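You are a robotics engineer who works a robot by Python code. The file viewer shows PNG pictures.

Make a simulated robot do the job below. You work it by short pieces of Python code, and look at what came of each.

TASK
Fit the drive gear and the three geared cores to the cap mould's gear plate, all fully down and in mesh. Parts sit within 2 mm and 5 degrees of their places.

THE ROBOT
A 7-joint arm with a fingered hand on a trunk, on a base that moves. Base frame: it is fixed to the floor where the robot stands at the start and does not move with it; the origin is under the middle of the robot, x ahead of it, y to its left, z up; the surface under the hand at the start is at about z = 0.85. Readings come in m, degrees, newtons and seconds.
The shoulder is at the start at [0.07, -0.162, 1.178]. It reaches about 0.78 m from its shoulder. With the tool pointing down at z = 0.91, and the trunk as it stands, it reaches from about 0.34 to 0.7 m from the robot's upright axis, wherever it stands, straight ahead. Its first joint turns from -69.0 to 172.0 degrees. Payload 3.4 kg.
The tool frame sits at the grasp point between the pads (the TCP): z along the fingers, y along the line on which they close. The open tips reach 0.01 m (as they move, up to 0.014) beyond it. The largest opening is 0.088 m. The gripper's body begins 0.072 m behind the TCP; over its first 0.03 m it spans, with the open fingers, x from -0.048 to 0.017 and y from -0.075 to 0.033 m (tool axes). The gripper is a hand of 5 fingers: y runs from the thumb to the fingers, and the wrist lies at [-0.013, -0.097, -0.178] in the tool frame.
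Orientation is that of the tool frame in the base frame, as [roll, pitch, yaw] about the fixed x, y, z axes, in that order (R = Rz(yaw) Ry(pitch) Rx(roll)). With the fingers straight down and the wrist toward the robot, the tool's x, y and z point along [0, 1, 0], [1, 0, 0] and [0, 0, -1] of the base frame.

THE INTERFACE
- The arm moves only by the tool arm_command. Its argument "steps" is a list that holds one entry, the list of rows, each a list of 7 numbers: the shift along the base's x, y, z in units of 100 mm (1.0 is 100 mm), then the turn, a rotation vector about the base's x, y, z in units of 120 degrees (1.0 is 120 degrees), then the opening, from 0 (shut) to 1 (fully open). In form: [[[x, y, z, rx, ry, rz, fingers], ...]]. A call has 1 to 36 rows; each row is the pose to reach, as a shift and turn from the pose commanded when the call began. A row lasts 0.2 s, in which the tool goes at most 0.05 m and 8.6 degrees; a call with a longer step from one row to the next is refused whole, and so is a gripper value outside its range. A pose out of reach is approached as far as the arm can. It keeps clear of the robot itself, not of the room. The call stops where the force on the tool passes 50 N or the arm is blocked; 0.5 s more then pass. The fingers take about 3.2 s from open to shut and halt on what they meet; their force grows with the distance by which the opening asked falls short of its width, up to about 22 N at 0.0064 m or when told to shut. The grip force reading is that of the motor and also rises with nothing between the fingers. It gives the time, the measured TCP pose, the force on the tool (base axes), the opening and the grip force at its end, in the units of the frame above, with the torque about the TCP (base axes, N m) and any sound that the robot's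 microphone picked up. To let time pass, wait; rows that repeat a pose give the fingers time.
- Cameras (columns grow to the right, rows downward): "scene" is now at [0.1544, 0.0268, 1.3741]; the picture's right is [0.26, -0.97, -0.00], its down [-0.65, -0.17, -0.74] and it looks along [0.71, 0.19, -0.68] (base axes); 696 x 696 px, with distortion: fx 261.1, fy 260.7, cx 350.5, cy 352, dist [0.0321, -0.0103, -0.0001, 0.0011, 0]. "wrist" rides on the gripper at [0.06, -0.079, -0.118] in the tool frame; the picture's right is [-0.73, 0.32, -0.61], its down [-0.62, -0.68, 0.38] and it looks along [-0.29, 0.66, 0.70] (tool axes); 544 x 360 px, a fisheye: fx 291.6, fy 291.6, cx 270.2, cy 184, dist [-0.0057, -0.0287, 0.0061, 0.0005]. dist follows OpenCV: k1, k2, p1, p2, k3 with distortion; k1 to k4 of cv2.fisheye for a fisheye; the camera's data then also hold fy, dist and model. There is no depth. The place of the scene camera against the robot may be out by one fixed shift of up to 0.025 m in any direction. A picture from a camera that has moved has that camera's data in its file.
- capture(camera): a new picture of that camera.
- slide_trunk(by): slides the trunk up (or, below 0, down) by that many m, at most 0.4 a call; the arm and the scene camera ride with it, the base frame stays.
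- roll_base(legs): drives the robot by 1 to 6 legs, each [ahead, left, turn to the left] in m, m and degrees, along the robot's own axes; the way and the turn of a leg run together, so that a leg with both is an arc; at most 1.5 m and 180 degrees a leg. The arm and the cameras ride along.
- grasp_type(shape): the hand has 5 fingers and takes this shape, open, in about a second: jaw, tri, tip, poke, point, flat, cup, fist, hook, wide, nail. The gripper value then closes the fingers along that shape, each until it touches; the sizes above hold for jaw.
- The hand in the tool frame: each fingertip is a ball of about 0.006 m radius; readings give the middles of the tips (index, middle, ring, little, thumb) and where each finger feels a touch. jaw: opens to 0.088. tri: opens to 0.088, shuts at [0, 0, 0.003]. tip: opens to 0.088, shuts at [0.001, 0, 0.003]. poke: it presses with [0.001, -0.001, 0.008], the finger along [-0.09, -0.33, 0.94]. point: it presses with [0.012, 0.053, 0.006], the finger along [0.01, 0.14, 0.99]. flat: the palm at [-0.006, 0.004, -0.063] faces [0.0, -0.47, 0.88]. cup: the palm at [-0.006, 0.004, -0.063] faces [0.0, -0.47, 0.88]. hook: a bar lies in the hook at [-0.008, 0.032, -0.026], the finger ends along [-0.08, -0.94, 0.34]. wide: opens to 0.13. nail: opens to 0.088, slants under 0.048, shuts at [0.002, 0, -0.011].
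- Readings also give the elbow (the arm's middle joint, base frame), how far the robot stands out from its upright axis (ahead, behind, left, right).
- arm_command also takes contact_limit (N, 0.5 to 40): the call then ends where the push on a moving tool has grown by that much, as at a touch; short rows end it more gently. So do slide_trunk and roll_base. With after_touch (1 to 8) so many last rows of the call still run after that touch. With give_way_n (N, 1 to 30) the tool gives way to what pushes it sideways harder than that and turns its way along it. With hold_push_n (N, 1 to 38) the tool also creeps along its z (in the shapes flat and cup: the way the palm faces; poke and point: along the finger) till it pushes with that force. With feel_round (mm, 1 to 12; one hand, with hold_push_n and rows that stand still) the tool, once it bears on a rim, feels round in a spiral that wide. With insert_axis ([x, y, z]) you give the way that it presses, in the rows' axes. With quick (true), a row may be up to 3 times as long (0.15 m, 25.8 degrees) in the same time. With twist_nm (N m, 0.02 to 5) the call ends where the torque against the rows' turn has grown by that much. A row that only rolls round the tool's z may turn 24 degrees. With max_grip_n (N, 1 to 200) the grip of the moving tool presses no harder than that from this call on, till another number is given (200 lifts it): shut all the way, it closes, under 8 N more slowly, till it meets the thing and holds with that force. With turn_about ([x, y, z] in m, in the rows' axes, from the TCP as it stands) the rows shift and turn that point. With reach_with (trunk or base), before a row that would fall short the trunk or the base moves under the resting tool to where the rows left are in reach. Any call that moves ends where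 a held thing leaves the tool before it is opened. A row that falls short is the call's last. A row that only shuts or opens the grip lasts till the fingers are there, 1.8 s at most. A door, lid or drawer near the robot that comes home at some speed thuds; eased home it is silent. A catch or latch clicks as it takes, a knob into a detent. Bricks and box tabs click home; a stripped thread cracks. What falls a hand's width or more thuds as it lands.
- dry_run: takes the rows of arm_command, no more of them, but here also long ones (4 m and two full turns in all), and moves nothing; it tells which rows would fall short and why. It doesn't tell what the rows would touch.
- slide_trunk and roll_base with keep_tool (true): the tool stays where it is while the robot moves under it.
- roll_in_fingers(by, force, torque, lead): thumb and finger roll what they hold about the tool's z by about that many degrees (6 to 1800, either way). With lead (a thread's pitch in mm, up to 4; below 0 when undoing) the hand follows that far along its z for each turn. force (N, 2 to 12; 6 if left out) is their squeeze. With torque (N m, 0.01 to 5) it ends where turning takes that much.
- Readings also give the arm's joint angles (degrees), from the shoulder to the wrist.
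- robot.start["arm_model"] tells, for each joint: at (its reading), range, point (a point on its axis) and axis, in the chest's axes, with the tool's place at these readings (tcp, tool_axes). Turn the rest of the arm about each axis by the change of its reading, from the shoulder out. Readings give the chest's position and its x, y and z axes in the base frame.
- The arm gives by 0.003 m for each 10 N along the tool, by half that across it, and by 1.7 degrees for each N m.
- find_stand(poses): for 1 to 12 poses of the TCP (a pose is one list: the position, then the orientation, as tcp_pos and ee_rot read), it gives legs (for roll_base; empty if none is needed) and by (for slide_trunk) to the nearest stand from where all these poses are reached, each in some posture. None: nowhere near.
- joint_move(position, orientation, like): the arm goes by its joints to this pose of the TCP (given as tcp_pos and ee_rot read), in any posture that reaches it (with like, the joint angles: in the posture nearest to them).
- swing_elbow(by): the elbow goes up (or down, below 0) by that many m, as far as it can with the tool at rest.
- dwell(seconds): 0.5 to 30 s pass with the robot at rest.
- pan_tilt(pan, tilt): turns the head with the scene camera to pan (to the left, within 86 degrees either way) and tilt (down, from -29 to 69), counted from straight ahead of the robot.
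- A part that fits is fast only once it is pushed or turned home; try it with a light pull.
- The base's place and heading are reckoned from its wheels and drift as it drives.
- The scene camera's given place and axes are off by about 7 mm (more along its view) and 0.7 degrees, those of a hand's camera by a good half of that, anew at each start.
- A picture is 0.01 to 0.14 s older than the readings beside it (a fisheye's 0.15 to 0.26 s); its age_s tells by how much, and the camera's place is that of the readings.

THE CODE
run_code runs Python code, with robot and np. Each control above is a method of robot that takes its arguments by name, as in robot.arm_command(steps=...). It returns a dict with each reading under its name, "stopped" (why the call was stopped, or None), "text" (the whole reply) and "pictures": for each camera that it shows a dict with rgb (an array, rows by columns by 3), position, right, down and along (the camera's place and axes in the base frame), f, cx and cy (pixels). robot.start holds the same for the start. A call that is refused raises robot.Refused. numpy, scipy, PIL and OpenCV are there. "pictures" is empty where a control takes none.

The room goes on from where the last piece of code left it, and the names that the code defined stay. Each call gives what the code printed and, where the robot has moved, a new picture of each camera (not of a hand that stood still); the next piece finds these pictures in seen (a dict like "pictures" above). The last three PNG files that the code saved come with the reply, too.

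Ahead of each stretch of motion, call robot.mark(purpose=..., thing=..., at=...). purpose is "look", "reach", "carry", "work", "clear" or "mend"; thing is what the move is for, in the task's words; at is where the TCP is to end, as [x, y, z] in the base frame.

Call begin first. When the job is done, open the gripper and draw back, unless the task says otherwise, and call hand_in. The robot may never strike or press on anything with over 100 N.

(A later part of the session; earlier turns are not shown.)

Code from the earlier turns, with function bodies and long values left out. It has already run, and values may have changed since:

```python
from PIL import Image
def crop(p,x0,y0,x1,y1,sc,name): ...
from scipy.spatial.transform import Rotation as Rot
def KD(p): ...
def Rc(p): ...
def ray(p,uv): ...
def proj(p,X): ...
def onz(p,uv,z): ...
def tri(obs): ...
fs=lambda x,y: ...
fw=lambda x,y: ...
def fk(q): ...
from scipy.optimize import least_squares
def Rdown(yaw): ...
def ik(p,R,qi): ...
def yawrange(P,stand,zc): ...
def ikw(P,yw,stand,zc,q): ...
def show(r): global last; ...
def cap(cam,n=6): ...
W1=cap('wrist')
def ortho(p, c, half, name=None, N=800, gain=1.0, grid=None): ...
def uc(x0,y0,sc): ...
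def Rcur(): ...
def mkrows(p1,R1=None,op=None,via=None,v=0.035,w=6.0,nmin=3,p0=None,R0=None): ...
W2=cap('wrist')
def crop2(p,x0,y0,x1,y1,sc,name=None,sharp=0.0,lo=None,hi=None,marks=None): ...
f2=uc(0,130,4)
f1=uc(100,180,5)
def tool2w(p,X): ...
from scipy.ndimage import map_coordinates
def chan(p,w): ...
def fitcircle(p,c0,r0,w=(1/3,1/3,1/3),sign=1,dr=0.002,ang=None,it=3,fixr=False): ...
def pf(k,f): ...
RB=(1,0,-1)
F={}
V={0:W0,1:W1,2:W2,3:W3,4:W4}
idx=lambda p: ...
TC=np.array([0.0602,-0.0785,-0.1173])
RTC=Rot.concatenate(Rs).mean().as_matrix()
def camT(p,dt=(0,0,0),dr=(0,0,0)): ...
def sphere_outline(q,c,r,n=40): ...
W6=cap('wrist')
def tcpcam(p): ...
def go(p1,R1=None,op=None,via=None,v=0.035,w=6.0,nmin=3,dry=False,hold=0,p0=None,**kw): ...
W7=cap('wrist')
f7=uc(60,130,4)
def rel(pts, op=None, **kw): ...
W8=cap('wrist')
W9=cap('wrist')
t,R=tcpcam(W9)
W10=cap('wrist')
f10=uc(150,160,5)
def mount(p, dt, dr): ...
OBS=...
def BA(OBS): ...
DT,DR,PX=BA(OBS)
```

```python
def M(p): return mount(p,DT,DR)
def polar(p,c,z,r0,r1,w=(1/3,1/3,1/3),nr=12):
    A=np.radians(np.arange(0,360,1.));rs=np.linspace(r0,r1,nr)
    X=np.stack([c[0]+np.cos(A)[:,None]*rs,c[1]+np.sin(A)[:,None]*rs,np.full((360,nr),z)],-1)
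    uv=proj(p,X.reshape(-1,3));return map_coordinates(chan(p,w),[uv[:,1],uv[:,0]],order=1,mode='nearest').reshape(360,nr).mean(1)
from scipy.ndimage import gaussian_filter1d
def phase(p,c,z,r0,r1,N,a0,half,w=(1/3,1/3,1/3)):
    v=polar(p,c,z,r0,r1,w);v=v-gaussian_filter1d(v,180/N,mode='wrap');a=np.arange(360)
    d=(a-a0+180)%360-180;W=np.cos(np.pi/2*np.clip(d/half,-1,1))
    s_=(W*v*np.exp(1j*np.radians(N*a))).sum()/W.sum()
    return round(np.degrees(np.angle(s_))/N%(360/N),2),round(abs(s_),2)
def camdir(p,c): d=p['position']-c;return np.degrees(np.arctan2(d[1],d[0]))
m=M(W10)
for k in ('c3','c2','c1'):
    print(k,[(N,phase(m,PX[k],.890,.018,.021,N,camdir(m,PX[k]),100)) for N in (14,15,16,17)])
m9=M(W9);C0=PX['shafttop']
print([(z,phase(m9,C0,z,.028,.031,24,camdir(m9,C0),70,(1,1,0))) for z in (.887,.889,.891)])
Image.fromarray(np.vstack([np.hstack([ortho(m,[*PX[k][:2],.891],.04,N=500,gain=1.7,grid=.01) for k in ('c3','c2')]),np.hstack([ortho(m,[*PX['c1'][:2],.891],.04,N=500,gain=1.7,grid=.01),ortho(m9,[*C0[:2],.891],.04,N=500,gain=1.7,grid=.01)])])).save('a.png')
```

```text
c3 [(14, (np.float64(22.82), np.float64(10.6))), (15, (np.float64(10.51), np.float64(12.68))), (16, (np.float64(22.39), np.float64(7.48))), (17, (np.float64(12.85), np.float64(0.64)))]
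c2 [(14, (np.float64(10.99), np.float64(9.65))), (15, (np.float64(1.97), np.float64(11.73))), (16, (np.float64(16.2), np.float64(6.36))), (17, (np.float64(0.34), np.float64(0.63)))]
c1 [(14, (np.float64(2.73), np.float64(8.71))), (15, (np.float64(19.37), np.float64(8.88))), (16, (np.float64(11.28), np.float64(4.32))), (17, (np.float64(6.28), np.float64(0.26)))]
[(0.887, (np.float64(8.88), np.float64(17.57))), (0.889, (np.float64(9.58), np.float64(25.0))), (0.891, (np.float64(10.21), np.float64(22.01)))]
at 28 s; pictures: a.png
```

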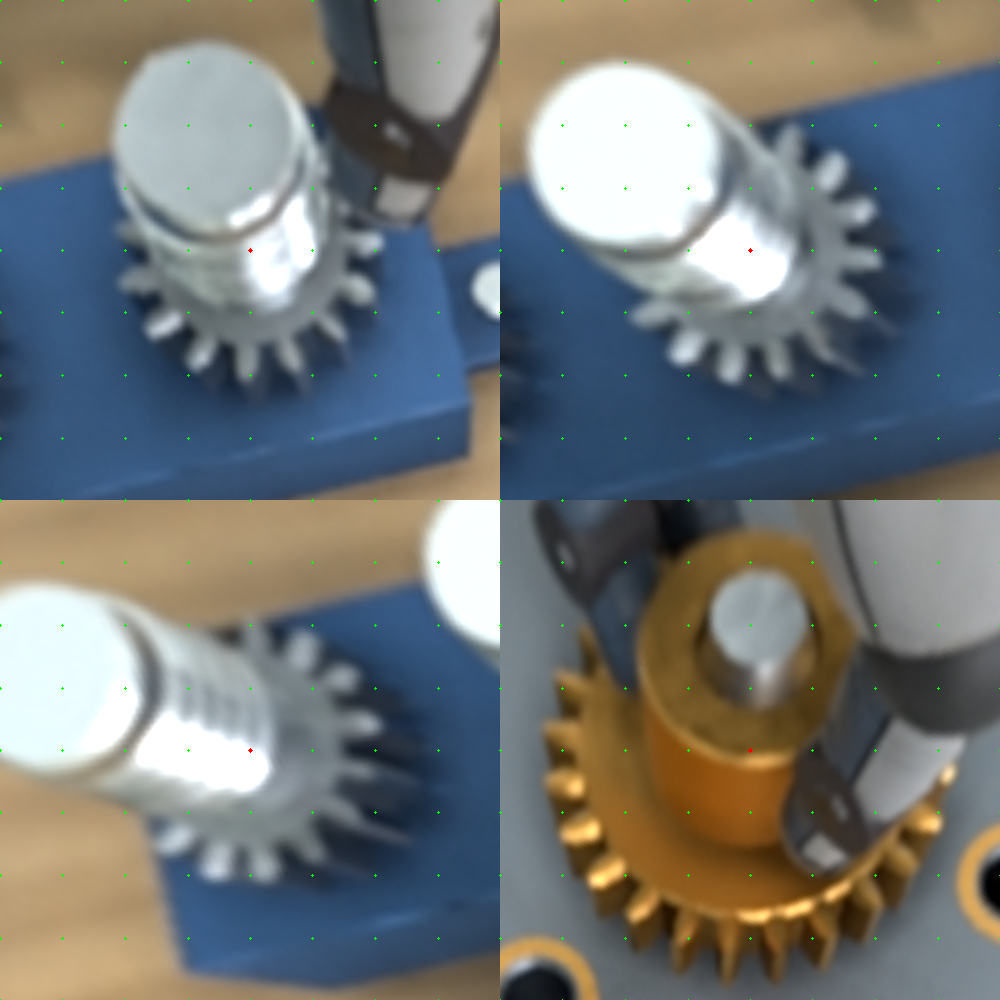

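```python
robot.mark(purpose="reach",thing="first geared core",at=[0.5656,0.1815,0.9125])
r=rel([(-1.5,-1.2,-3),(-2.9,-2.2,-8),(-2.9,-2.2,-16),(-2.9,-2.2,-23),(-2.9,-2.2,-26.5),(-2.9,-2.2,-26.5)],op=0.46,contact_limit=5)
W11=cap('wrist');V[11]=W11
def coretop(p,z,uv=None):
    m=M(p);t,R=tcpcam(p)
    c0=np.r_[t[:2],z] if uv is None else onz(m,uv,z)
    f=fitcircle(m,c0,.0126,(0,.5,.5),-1,dr=.0025,fixr=True,it=4)
    f=fitcircle(m,f['c'],.0126,(0,.5,.5),-1,dr=.0012)
    pf('top',f);print(' tcp',t,'in tool',R.T@(f['c']-t));return f
F['c3',11]=f=coretop(W11,.9195)
crop2(W11,190,170,330,310,6,'a.png',1.0,marks=[(f['E'],(255,0,0))]);
```

```text
clock: 29.2
tcp_pos: [0.5647, 0.1816, 0.9132]
ee_rot: [179.7, -0.1, 150.2]
force: [-0.7, -0.3, -0.4]
moment: [-0.02, -0.04, -0.04]
opening: 0.0387
gripper_force: 0.0
shape: tri
fingertips: [[0.0075, 0.0254, 0.0044], [-0.0072, 0.0259, 0.0038], [-0.0216, -0.0065, -0.0463], [-0.0316, -0.0076, -0.0522], [0.0001, -0.0277, 0.0016]]
joint angles: [93.1, 31.6, -113.4, 125.0, 42.6, -51.4, 69.2]
joints allow a turn about the tool's z of: [150.0, -30.0]
robot x, y, heading: [0.1682, 0.0435, 16.2]
chest position: [0.1708, 0.0452, 1.1785]
top [0.5631 0.1795 0.9195] 12.31 [270.78 240.48] 0.124 43
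 tcp [0.5656 0.1808 0.9105] in tool [ 0.0015 -0.0023 -0.009 ]
at 29 s; pictures: scene, wrist, a.png
```

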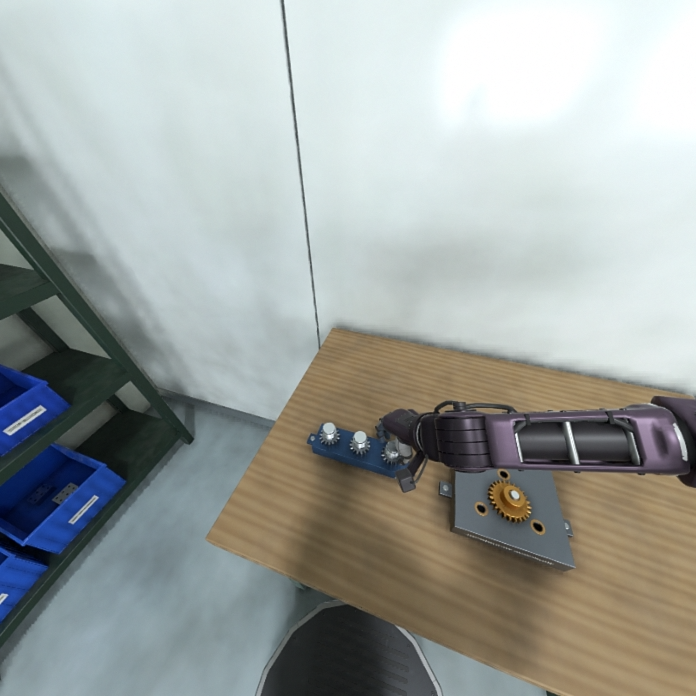

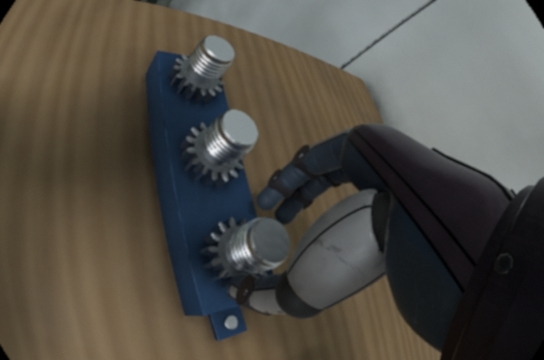

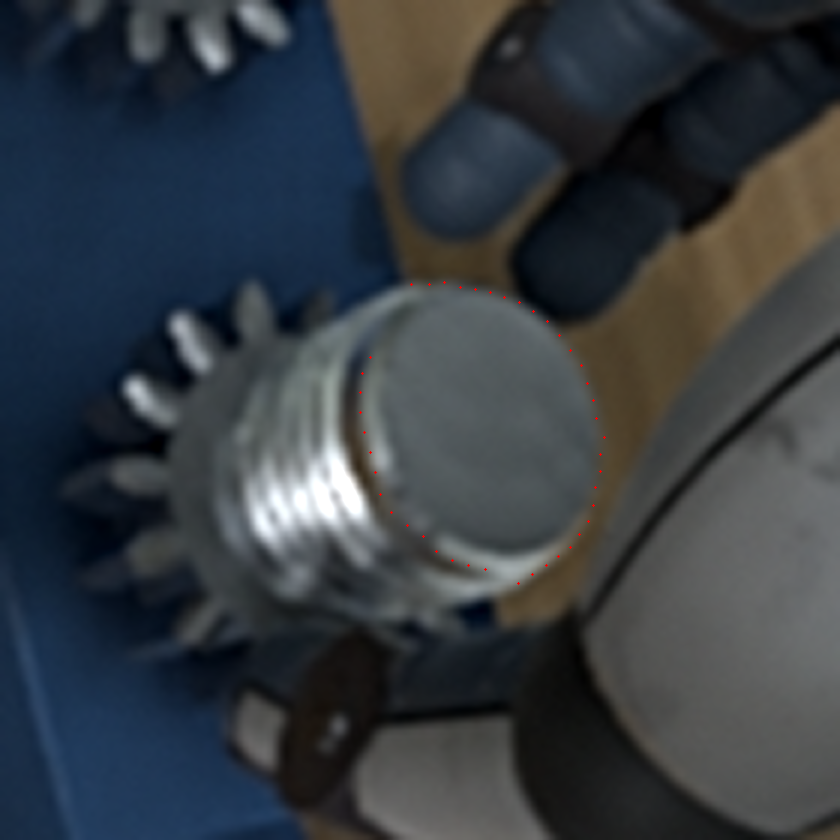

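```python
rel([(0,0,0)]*2,op=0.0)
W12=cap('wrist');V[12]=W12
f=coretop(W12,.9195)
crop2(W12,190,170,330,310,6,'a.png',1.0,marks=[(f['E'],(255,0,0))]);
```

```text
clock: 31.0
tcp_pos: [0.564, 0.1805, 0.9123]
ee_rot: [179.7, -0.1, 150.2]
force: [0.4, 0.2, 0.2]
mean force: [0.27, -0.04, 0.21]
moment: [-0.01, -0.02, 0.01]
opening: 0.0167
gripper_force: 21.5
shape: tri
fingertips: [[0.0084, 0.013, 0.0027], [-0.0067, 0.0144, 0.0031], [-0.0208, -0.0068, -0.051], [-0.0297, -0.0065, -0.0562], [0.0016, -0.0159, 0.0019]]
touch: [[0.0071, 0.0098, 0.0029], [-0.0056, 0.0115, 0.0026], -, -, [0.0011, -0.0142, 0.0014]]
joint angles: [93.0, 31.4, -113.3, 124.9, 42.5, -51.5, 69.3]
joints allow a turn about the tool's z of: [150.0, -30.0]
robot x, y, heading: [0.1682, 0.0435, 16.2]
chest position: [0.1709, 0.0452, 1.1785]
top [0.5646 0.1804 0.9195] 12.63 [272.2  240.72] 0.119 41
 tcp [0.565  0.1812 0.912 ] in tool [-0.0001 -0.0009 -0.0075]
at 31 s; pictures: scene, wrist, a.png
```

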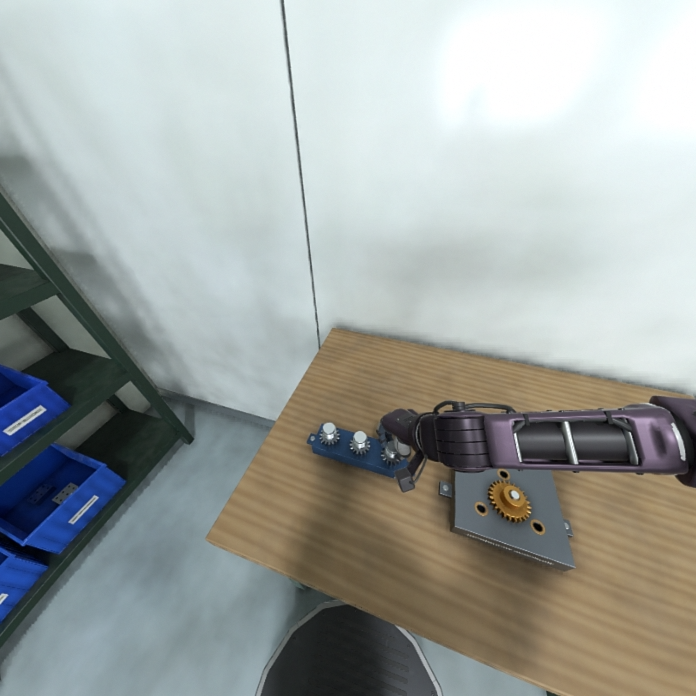

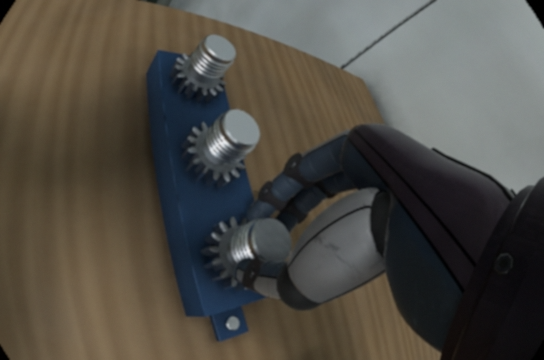

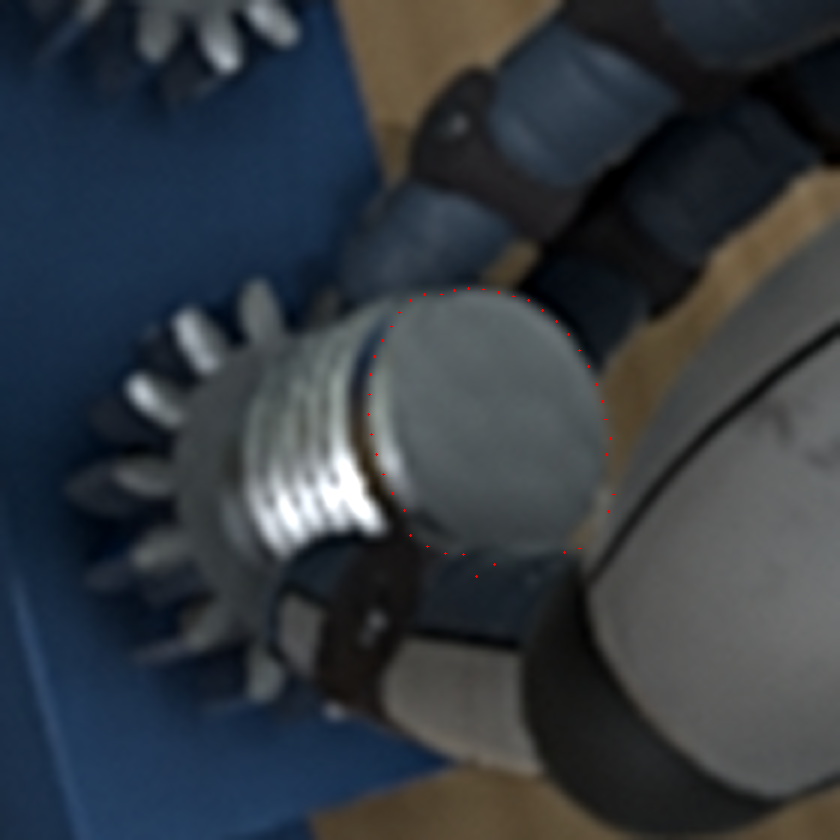

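```python
robot.mark(purpose="carry",thing="first geared core",at=[0.6442,-0.0105,0.9125])
r=rel([(0,0,z) for z in (3,8,13,18,23,28,33)],contact_limit=10)
if not r['stopped']:
    go([0.6442,-0.0105,0.950],159.5,0.0,via=[[0.567,0.175,0.97],[0.642,-0.005,0.975]],hold=2,p0=[0.5648,0.181,0.9445])
W13=cap('wrist');V[13]=W13;S13=cap('scene')
crop2(W13,90,160,330,360,5,'a.png',1.0);
```

```text
clock: 32.8
tcp_pos: [0.5636, 0.181, 0.9453]
ee_rot: [179.7, -0.1, 150.2]
force: [-0.3, 0.1, -2.8]
moment: [-0.01, 0.02, 0.01]
opening: 0.016
gripper_force: 22.1
shape: tri
fingertips: [[0.0084, 0.013, 0.0027], [-0.0071, 0.0148, 0.0044], [-0.0204, -0.0045, -0.0556], [-0.0311, -0.0036, -0.0594], [0.0016, -0.0159, 0.0019]]
touch: [[0.0072, 0.0116, 0.0029], [-0.0063, 0.0115, 0.0026], -, -, [0.0014, -0.0137, 0.0013]]
joint angles: [98.7, 32.0, -112.4, 126.9, 48.8, -51.7, 68.3]
joints allow a turn about the tool's z of: [150.0, -30.0]
robot x, y, heading: [0.1682, 0.0435, 16.2]
chest position: [0.1709, 0.0453, 1.1784]
clock: 35.1
tcp_pos: [0.6436, -0.0111, 0.9514]
ee_rot: [-179.8, 0.1, 159.0]
force: [-0.3, 0.5, -1.4]
mean force: [-0.31, 0.24, -2.32]
moment: [-0.02, 0.0, 0.04]
opening: 0.0162
gripper_force: 21.8
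shape: tri
fingertips: [[0.0063, 0.015, 0.0031], [-0.0086, 0.0143, 0.0044], [-0.0204, -0.0045, -0.0556], [-0.0311, -0.0036, -0.0594], [0.0016, -0.0159, 0.0019]]
touch: [[0.0051, 0.0112, 0.0032], [-0.0056, 0.0115, 0.0034], -, -, [0.0012, -0.0138, 0.0022]]
joint angles: [109.4, 67.5, -124.0, 119.1, 91.8, -35.8, -5.3]
joints allow a turn about the tool's z of: [160.0, -100.0]
robot x, y, heading: [0.1682, 0.0436, 16.2]
chest position: [0.172, 0.0428, 1.1769]
at 35 s; pictures: scene, wrist, a.png
```

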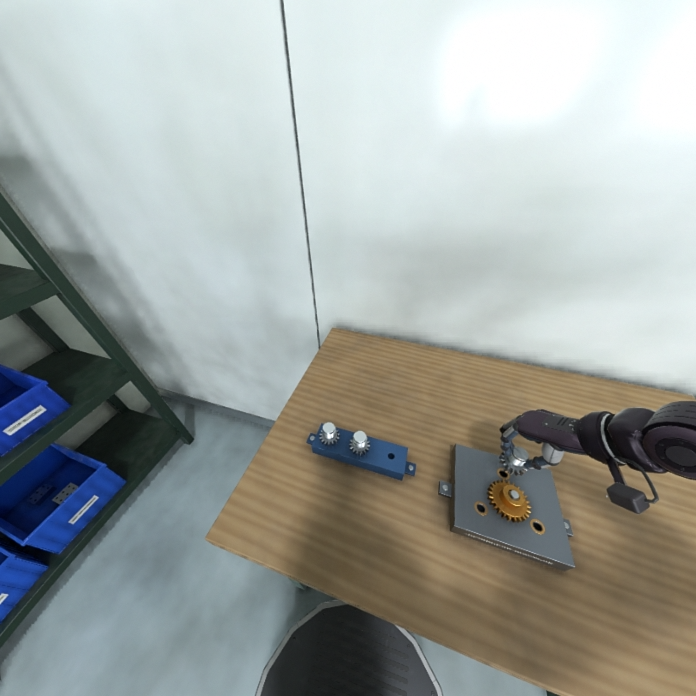

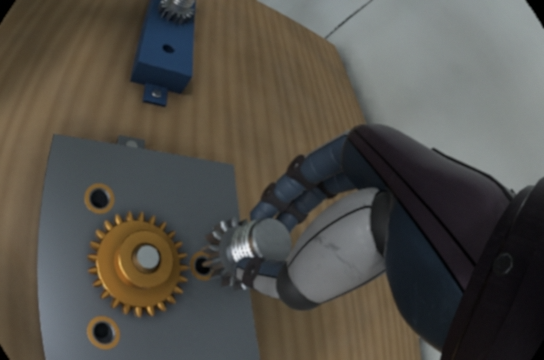

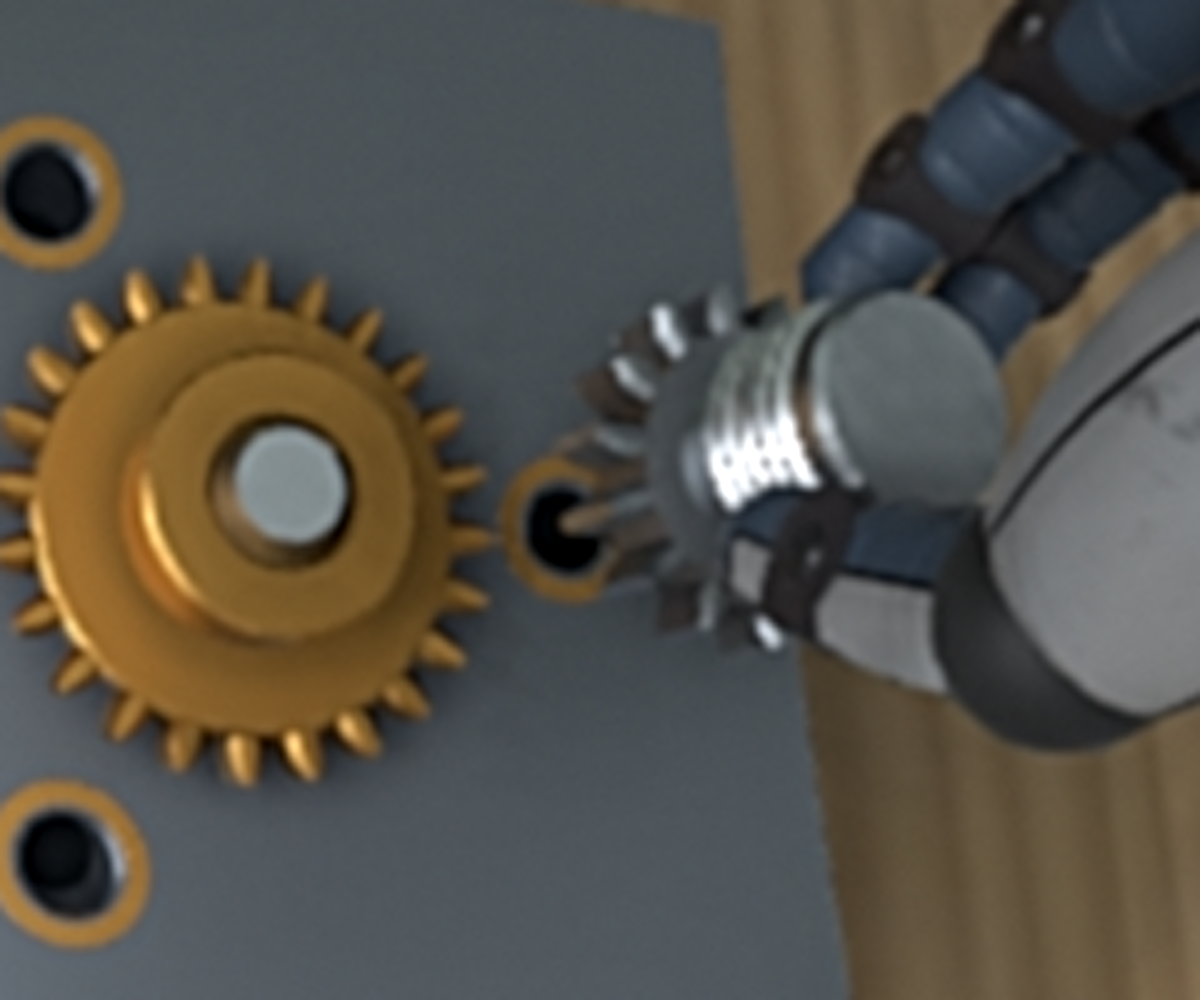

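```python
m=M(W13)
for k in ('hleft','hright'): F[k,13]=fitcircle(m,PX[k],.0106,RB,-1);pf(k,F[k,13])
F['hfar',13]=fitcircle(m,PX['hfar'],.0106,RB,-1,ang=np.arange(115,305,5),fixr=True);pf('far',F['hfar',13])
F['shafttop',13]=fitcircle(m,PX['shafttop'],.0062,(0,0,1),-1);pf('st',F['shafttop',13])
OBS+=[(k,13,F[k,13]['uv'],.3) for k in ('hleft','hright','hfar','shafttop')]+[('pFL',13,uc(90,160,5)(718,22),.5)]
DT,DR,PX=BA(OBS)
m=M(W13);t,R=tcpcam(W13);print(t,Rot.from_matrix(R).as_euler('xyz',degrees=True))
g=fitcircle(m,[*PX['shafttop'][:2],.891],.0268,RB,-1);pf('root',g)
print([(z,phase(m,g['c'],z,.028,.031,24,0,1e5,RB)) for z in (.889,.891)])
a=crop2(W12,195,200,305,300,6,sharp=1,lo=10,hi=140);b=crop2(W13,195,200,305,300,6,sharp=1,lo=10,hi=170)
Image.fromarray(np.hstack([a,b])).save('a.png')
crop2(S13,470,420,570,540,8,'b.png',0.5);
```

```text
hleft [0.5607 0.0125 0.8791] 10.54 [ 98.96 197.86] 0.061 48
hright [ 0.5809 -0.0713  0.8791] 10.53 [103.05 332.42] 0.052 48
far [ 0.6433 -0.0118  0.8791] 10.6 [203.22 265.32] 0.067 38
st [ 0.595  -0.0235  0.9137] 6.31 [147.7  256.39] 0.06 48
dt [-0.3996  3.4276  0.029 ] [0.9267 0.9414 2.9986] dr deg [0.2523 0.0454 0.4203] [0.1449 0.11   0.1626] cost 9.317586497598569 56
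boltL [0.5726 0.0724 0.8608]
c1 [0.536  0.3084 0.9196]
c2 [0.5513 0.245  0.9196]
c3 [0.5663 0.1817 0.9196]
g2 [0.8011 0.151  0.8783]
hfar [ 0.6443 -0.0117  0.879 ]
hleft [0.5615 0.0128 0.879 ]
hright [ 0.5817 -0.0712  0.879 ]
pFL [0.6585 0.0799 0.8796]
pNL [0.5121 0.0443 0.8802]
rboltR [0.5765 0.1409 0.857 ]
shafttop [ 0.5959 -0.0234  0.9137]
{1: [0.1, -0.1, -0.0], 2: [0.5, -0.2, 0.1], 5: [-0.2, -0.2, 0.1], 6: [0.2, 0.2, -0.1], 7: [-0.2, -0.2, -0.3], 9: [-0.2, -0.1, 0.4], 10: [-0.0, 0.1, 0.0], 13: [-0.5, 0.3, -0.1]}
[ 0.6446 -0.0106  0.9499] [-179.7616    0.0873  158.9731]
root [ 0.5954 -0.024   0.891 ] 27.01 [139.03 263.26] 0.239 41
[(0.889, (np.float64(8.8), np.float64(16.83))), (0.891, (np.float64(8.87), np.float64(16.66)))]
at 35 s; pictures: a.png, b.png
```

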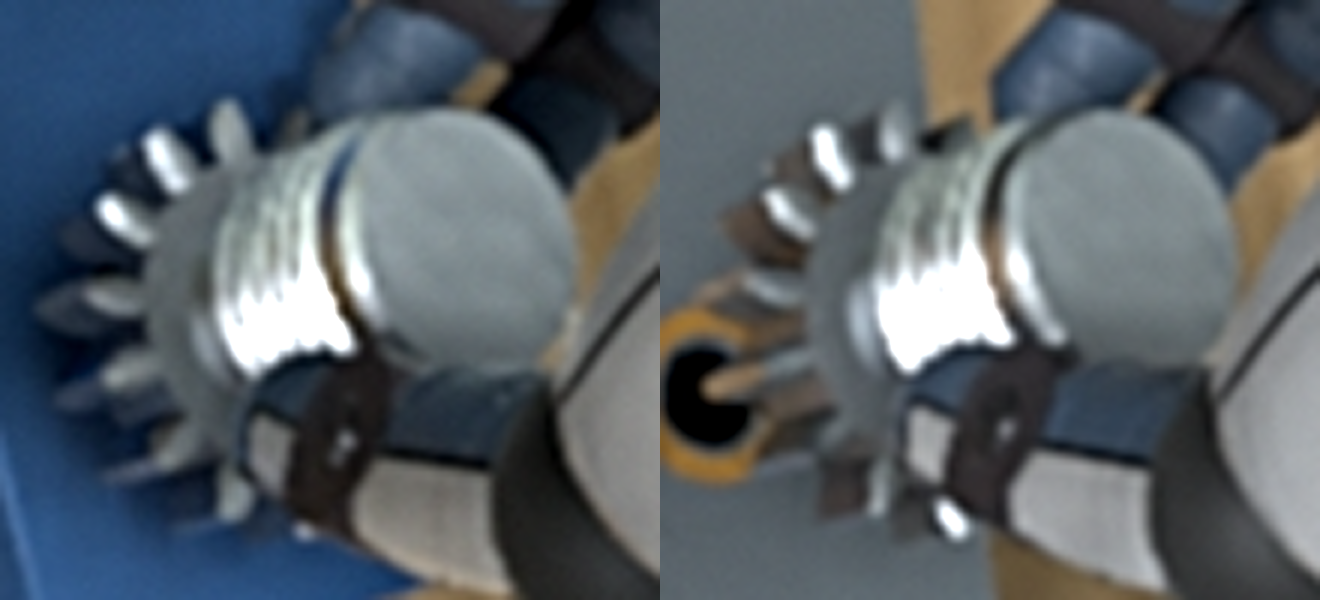

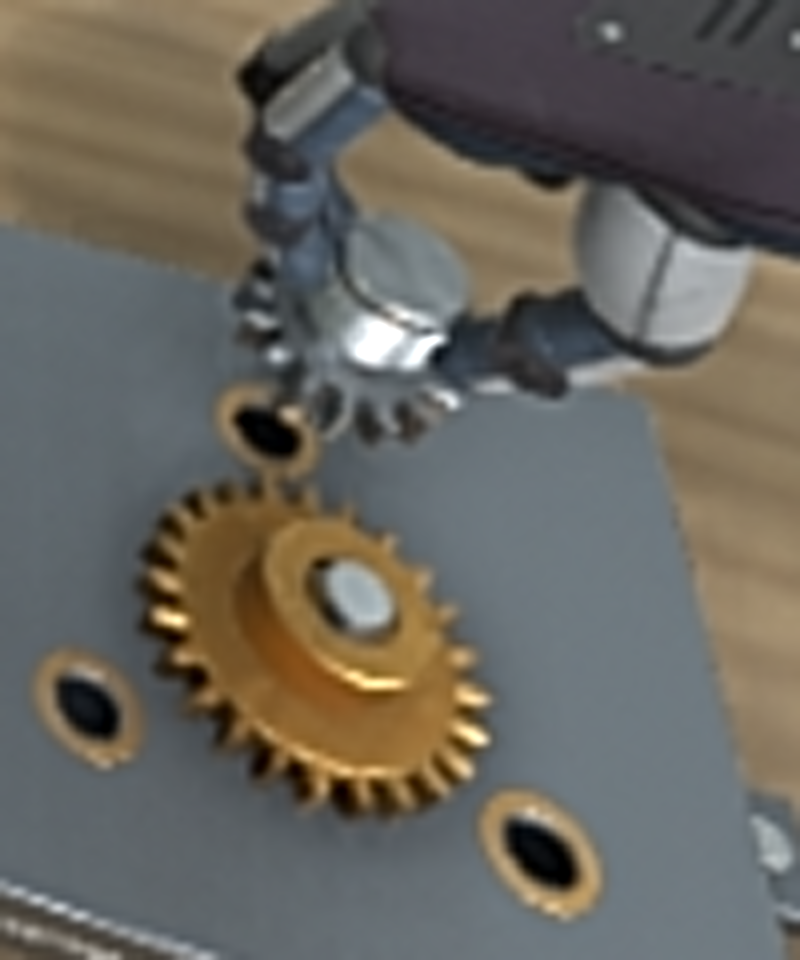

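```python
def plan(Wp,Wh,top,hole,ph_core,ph_drive,L=.065):
    _,Rp=tcpcam(Wp);t,R=tcpcam(Wh)
    tip=t+R@(np.array(top)+L*(Rp.T@[0,0,-1.]));th=np.degrees(np.arctan2(*(hole-PX['shafttop'])[[1,0]]))
    return tip,(hole-tip)*1e3
hf=onz(m,F['hfar',13]['uv'],.879)
print(hf,plan(W12,W13,(0.0002,-0.0007,-0.0075),hf,0,0))
def need(k,ph):
    th=np.degrees(np.arctan2(*(PX[k]-PX['shafttop'])[[1,0]]));return (th+192-(ph-th)*24/15)%24
print([need(k,8.85) for k in ('hfar','hleft','hright')])
for p in (W12,W13):
    t,R=tcpcam(p);c=t+R@[0.0002,-0.0007,0.0222];mm=M(p)
    print(phase(mm,c,c[2],.0165,.0195,15,camdir(mm,c)-15,90), fitcircle(mm,c,.0156,sign=-1,ang=camdir(mm,c)+np.arange(-80,40,3),fixr=True,dr=.0012)['c']-c)
ortho(mm,c,.03,'a.png',gain=1.7,grid=.005);
```

```text
[ 0.6435 -0.0119  0.879 ] (array([ 0.6443, -0.0117,  0.8924]), array([ -0.7974,  -0.1955, -13.3707]))
[np.float64(21.005722970986227), np.float64(20.972897188096), np.float64(20.99216402946783)]
(np.float64(10.78), np.float64(11.75)) [-0.0004 -0.0007  0.    ]
(np.float64(16.46), np.float64(10.17)) [-0.0001  0.0008  0.    ]
at 35 s; pictures: a.png
```

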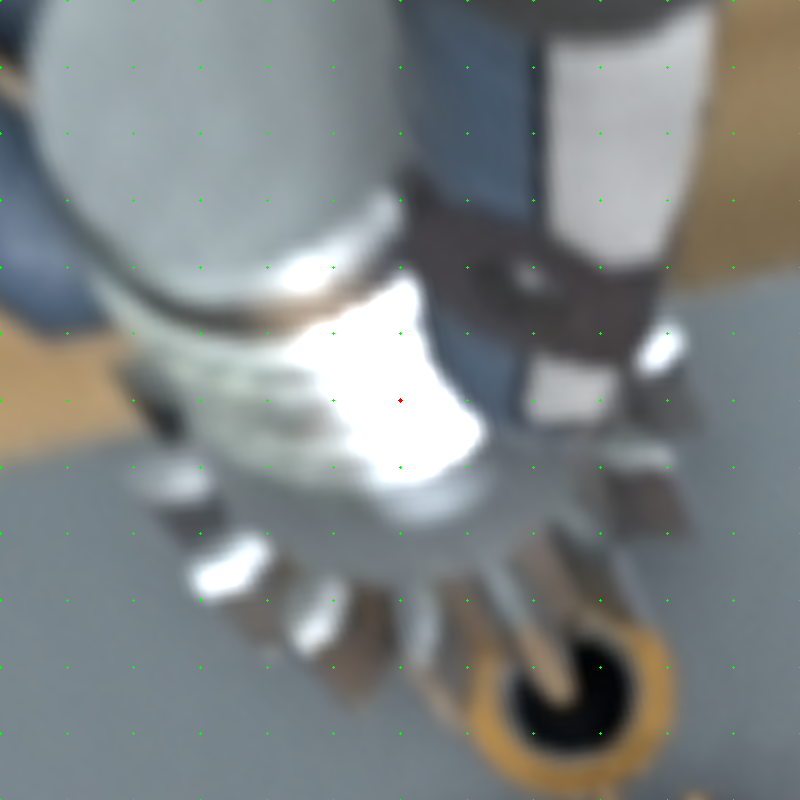

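```python
robot.mark(purpose="carry",thing="first geared core",at=[0.6438,-0.0108,0.9125])
rel([(-0.4,-0.1,-3,2)]+[(-0.7,-0.2,-z,4) for z in (7,10,13,16,19,22,25,28,31,34,36,38,40,42)],contact_limit=5)
W14=cap('wrist');V[14]=W14;print(tcpcam(W14)[0])
crop2(W14,90,160,330,360,5,'a.png',1.0);
```

```text
clock: 38.2
tcp_pos: [0.6431, -0.0099, 0.9173]
ee_rot: [-179.9, -0.2, 163.1]
force: [-3.2, 0.5, -5.6]
moment: [0.01, 0.02, -0.05]
opening: 0.0153
gripper_force: 22.5
shape: tri
fingertips: [[0.0058, 0.0139, 0.0045], [-0.0086, 0.0143, 0.0044], [-0.0204, -0.0045, -0.0556], [-0.0311, -0.0036, -0.0594], [0.0001, -0.0167, 0.002]]
touch: [[0.0054, 0.0116, 0.0033], [-0.0068, 0.0111, 0.0031], -, -, [-0.0006, -0.0139, 0.0017]]
joint angles: [101.0, 66.6, -121.0, 115.8, 93.6, -33.1, -13.9]
joints allow a turn about the tool's z of: [0.0, -110.0]
robot x, y, heading: [0.1682, 0.0436, 16.2]
chest position: [0.1717, 0.0428, 1.1774]
stopped in row 13: the force on the tool changed by as much as was asked; the commanded pose now lies on the row's line, as far along as the tool got
[ 0.6427 -0.01    0.9166]
at 38 s; pictures: scene, wrist, a.png
```

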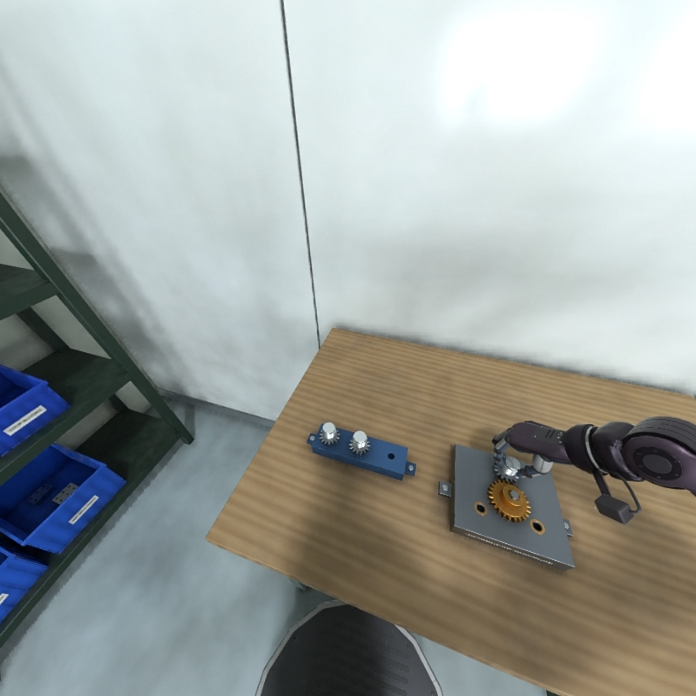

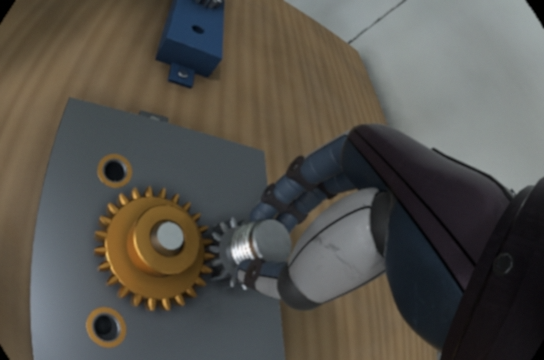

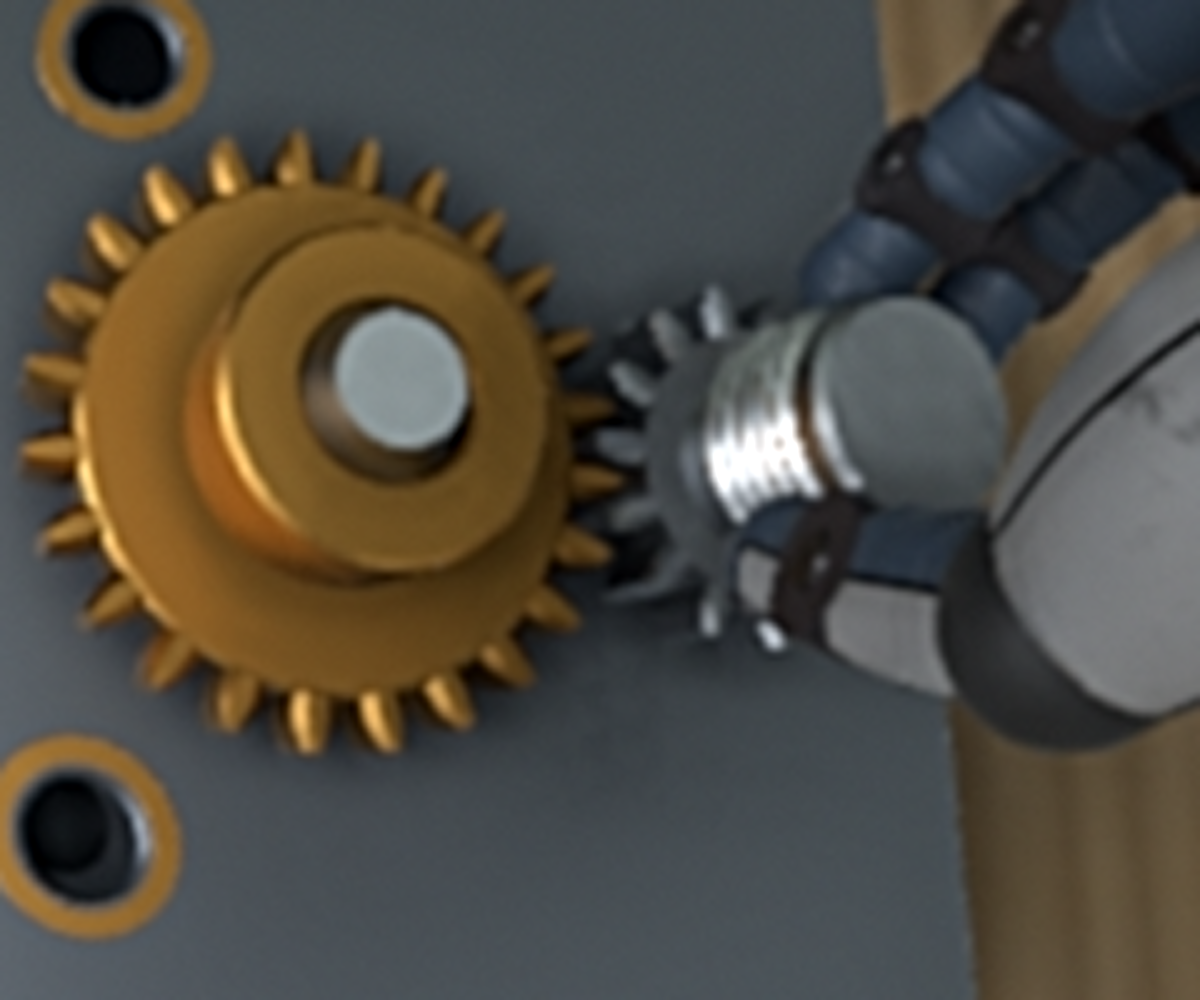

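```python
robot.mark(purpose="work",thing="first geared core",at=[0.6425,-0.010,0.9125])
rel([(-0.7,0,0)]*6,hold_push_n=7)
W15=cap('wrist');V[15]=W15;print(tcpcam(W15)[0])
crop2(W15,90,160,330,360,5,'a.png',1.0);
```

```text
clock: 39.5
tcp_pos: [0.6414, -0.0108, 0.9138]
ee_rot: [179.9, -0.1, 163.0]
force: [-2.7, -2.0, 3.9]
mean force: [-2.41, -0.48, 3.28]
moment: [-0.01, 0.01, 0.0]
opening: 0.0153
gripper_force: 21.7
shape: tri
fingertips: [[0.0057, 0.0128, 0.003], [-0.008, 0.0143, 0.004], [-0.0204, -0.0045, -0.0556], [-0.0311, -0.0036, -0.0594], [0.0, -0.0182, 0.0014]]
touch: [[0.0046, 0.0096, 0.0025], [-0.0057, 0.0118, 0.0043], -, -, [0.0001, -0.0144, 0.0023]]
joint angles: [100.3, 66.4, -121.1, 115.6, 92.9, -32.3, -13.6]
joints allow a turn about the tool's z of: [0.0, -120.0]
robot x, y, heading: [0.1682, 0.0435, 16.2]
chest position: [0.1697, 0.0415, 1.1777]
[ 0.6433 -0.0116  0.9133]
at 40 s; pictures: scene, wrist, a.png
```

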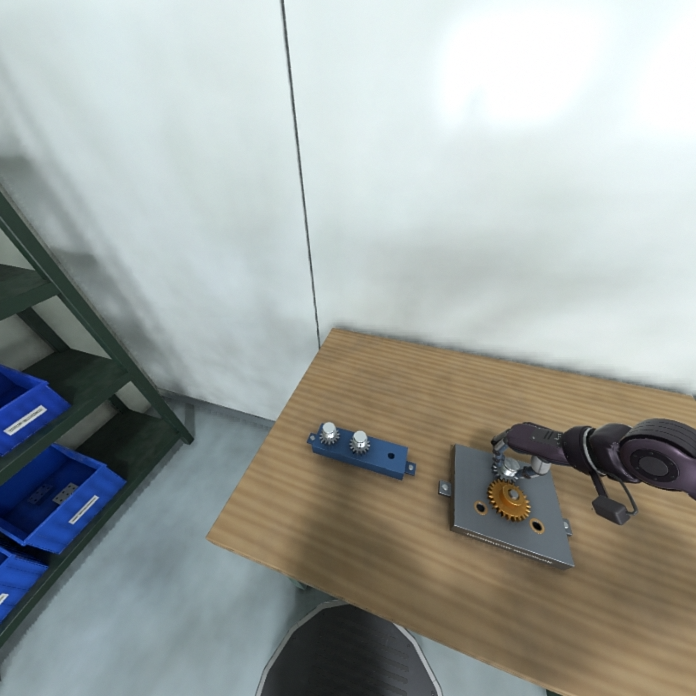

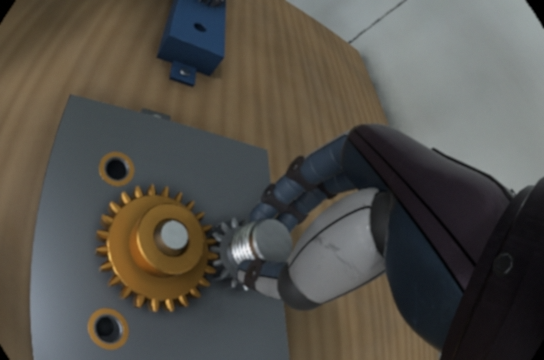

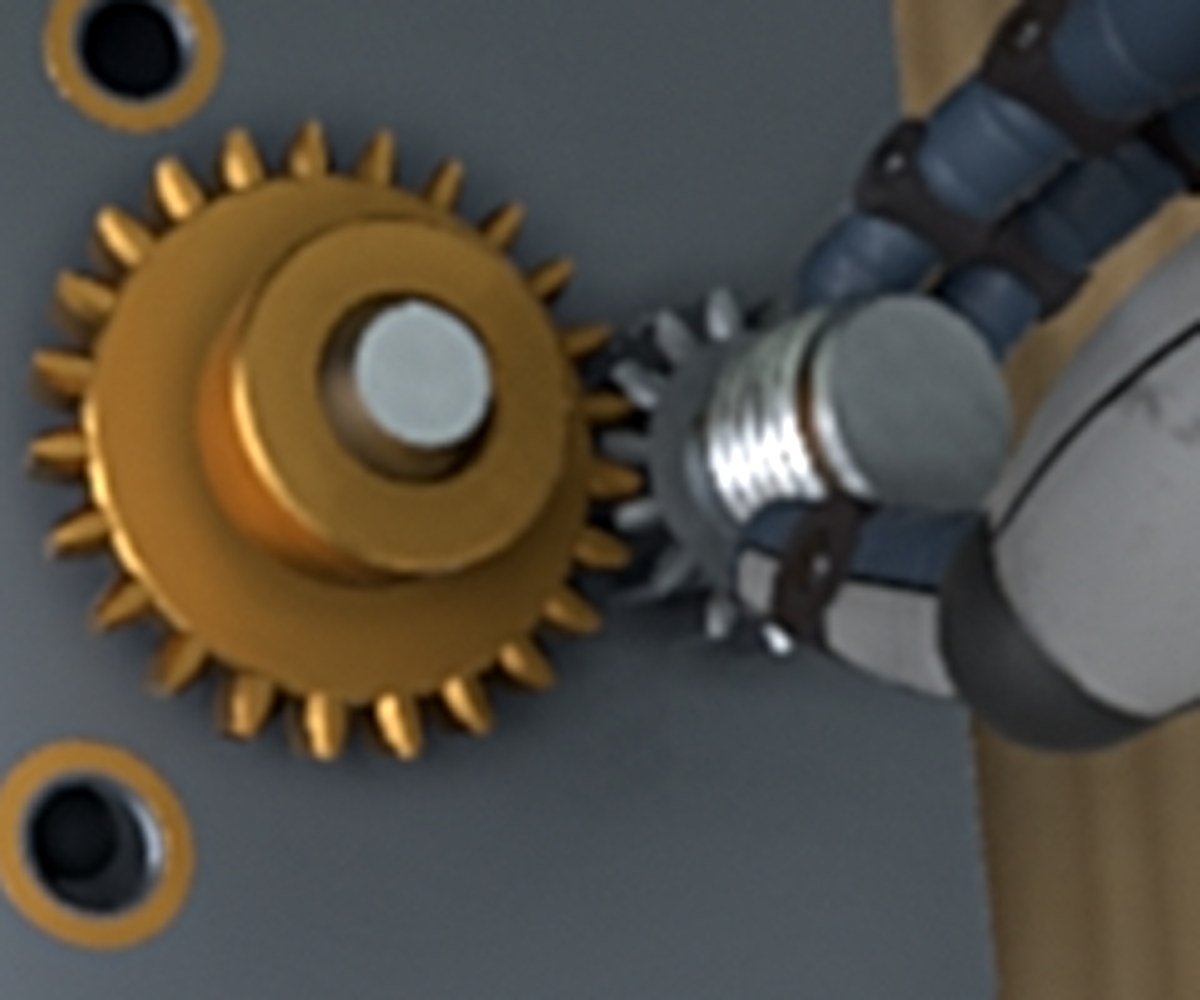

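```python
robot.mark(purpose="clear",thing="first geared core",at=[0.643,-0.011,0.95])
rel([(0,0,0)],op=0.52)
W16=cap('wrist');V[16]=W16;m=M(W16);print(tcpcam(W16)[0])
for k in ('hleft','hright'): F[k,16]=fitcircle(m,PX[k],.0106,RB,-1);pf(k,F[k,16])
F['shafttop',16]=fitcircle(m,PX['shafttop'],.0062,(0,0,1),-1);pf('st',F['shafttop',16])
f=coretop(W16,.9195)
g=fitcircle(m,[*PX['shafttop'][:2],.891],.0268,RB,-1);pf('root',g)
print([(z,phase(m,g['c'],z,.028,.031,24,194,170,RB)) for z in (.889,.891)])
ortho(m,[.622,-.017,.890],.065,'a.png',N=1000,gain=1.6,grid=.01);
```

```text
clock: 41.8
tcp_pos: [0.6424, -0.0116, 0.9148]
ee_rot: [-179.9, 0.0, 163.1]
force: [0.4, -0.2, 0.2]
mean force: [-0.44, -0.18, -0.12]
moment: [0.01, -0.01, -0.05]
opening: 0.046
gripper_force: 0.0
shape: tri
fingertips: [[0.0082, 0.0292, 0.0047], [-0.0071, 0.0298, 0.0047], [-0.0208, -0.0061, -0.0476], [-0.0311, -0.0073, -0.0526], [-0.0001, -0.0298, 0.0028]]
joint angles: [100.4, 66.5, -121.0, 115.8, 92.9, -32.7, -13.5]
joints allow a turn about the tool's z of: [0.0, -110.0]
robot x, y, heading: [0.1682, 0.0435, 16.2]
chest position: [0.1706, 0.0428, 1.1781]
[ 0.6432 -0.0108  0.9137]
hleft [0.5613 0.0135 0.879 ] 10.6 [115.24 168.11] 0.063 48
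hright [ 0.5814 -0.0708  0.879 ] 10.56 [106.59 328.23] 0.004 48
st [ 0.5958 -0.0229  0.9137] 6.3 [172.46 234.48] 0.063 48
top [ 0.644  -0.0118  0.9195] 12.73 [271.32 241.8 ] 0.12 44
 tcp [ 0.6432 -0.0108  0.9137] in tool [-0.001  -0.0007 -0.0058]
root [ 0.5959 -0.0232  0.891 ] 27.27 [158.06 245.76] 0.282 42
[(0.889, (np.float64(8.34), np.float64(17.28))), (0.891, (np.float64(8.73), np.float64(15.64)))]
at 42 s; pictures: scene, wrist, a.png
```

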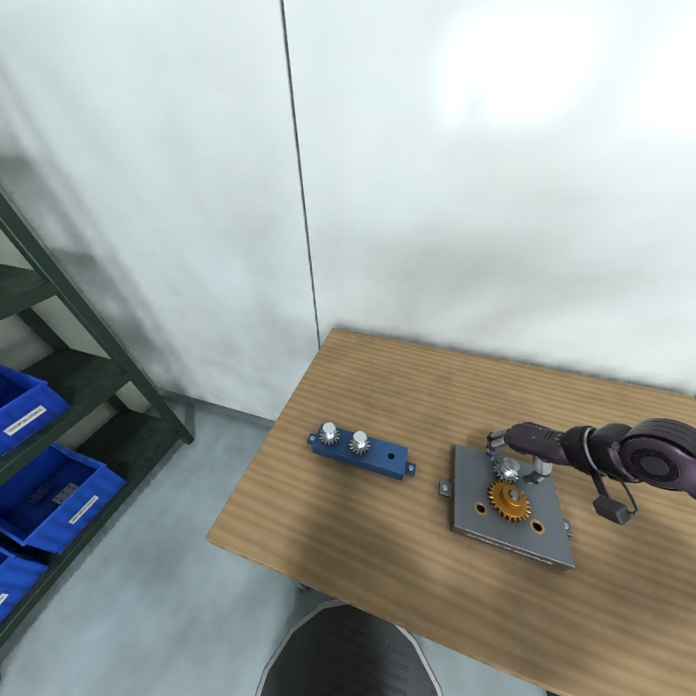

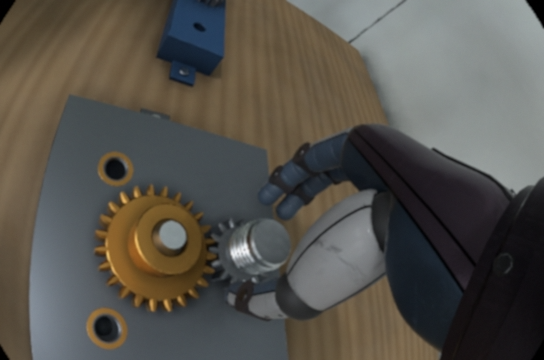

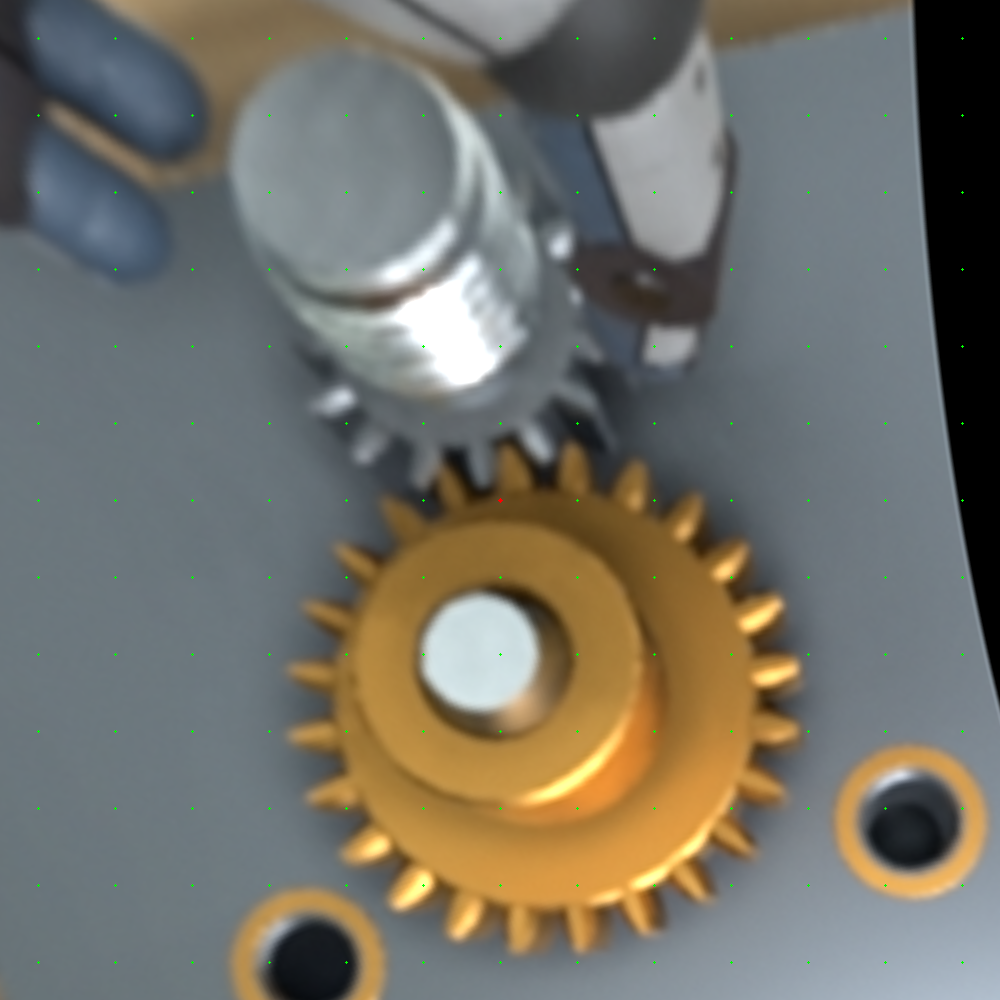

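```python
m=M(W12)
for k in ('c1','c2'): F[k,12]=fitcircle(m,PX[k],.0126,(0,.5,.5),-1,dr=.0015,it=5);pf(k,F[k,12])
robot.mark(purpose="reach",thing="second geared core",at=[0.5502,0.2442,0.9125])
go([0.5502,0.2442,0.938],160,0.52,via=[[0.6428,-0.011,0.99],[0.60,0.12,0.985],[0.5502,0.2442,0.985]],hold=2,p0=[0.6428,-0.0112,0.9142])
W17=cap('wrist');V[17]=W17
f=coretop(W17,.9195);F['c2',17]=f
m=M(W17);print(phase(m,f['c'],.890,.0165,.0195,15,camdir(m,f['c']),100))
crop2(W17,170,180,310,320,6,'a.png',1.0,marks=[(f['E'],(255,0,0))]);
```

```text
c1 [0.5355 0.3084 0.9196] 11.8 [220.81  45.95] 0.082 34
c2 [0.5507 0.2443 0.9196] 11.86 [242.27 126.18] 0.055 40
clock: 45.0
tcp_pos: [0.5497, 0.2443, 0.9351]
ee_rot: [-179.8, -0.2, 160.4]
force: [-0.1, 0.5, 1.1]
mean force: [0.33, 0.26, -0.06]
moment: [-0.06, 0.0, -0.01]
opening: 0.0455
gripper_force: 0.0
shape: tri
fingertips: [[0.0082, 0.0292, 0.0047], [-0.0071, 0.0298, 0.0047], [-0.0204, -0.0061, -0.0453], [-0.0308, -0.0068, -0.053], [-0.0001, -0.0298, 0.0028]]
joint angles: [94.7, 21.3, -108.7, 116.4, 54.7, -47.8, 57.0]
joints allow a turn about the tool's z of: [120.0, -20.0]
robot x, y, heading: [0.1682, 0.0435, 16.2]
chest position: [0.1704, 0.0443, 1.1778]
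top [0.5493 0.2426 0.9195] 12.36 [245.04 250.76] 0.117 46
 tcp [0.5513 0.2446 0.9338] in tool [ 0.0011 -0.0025  0.0144]
(np.float64(2.75), np.float64(13.68))
at 45 s; pictures: scene, wrist, a.png
```

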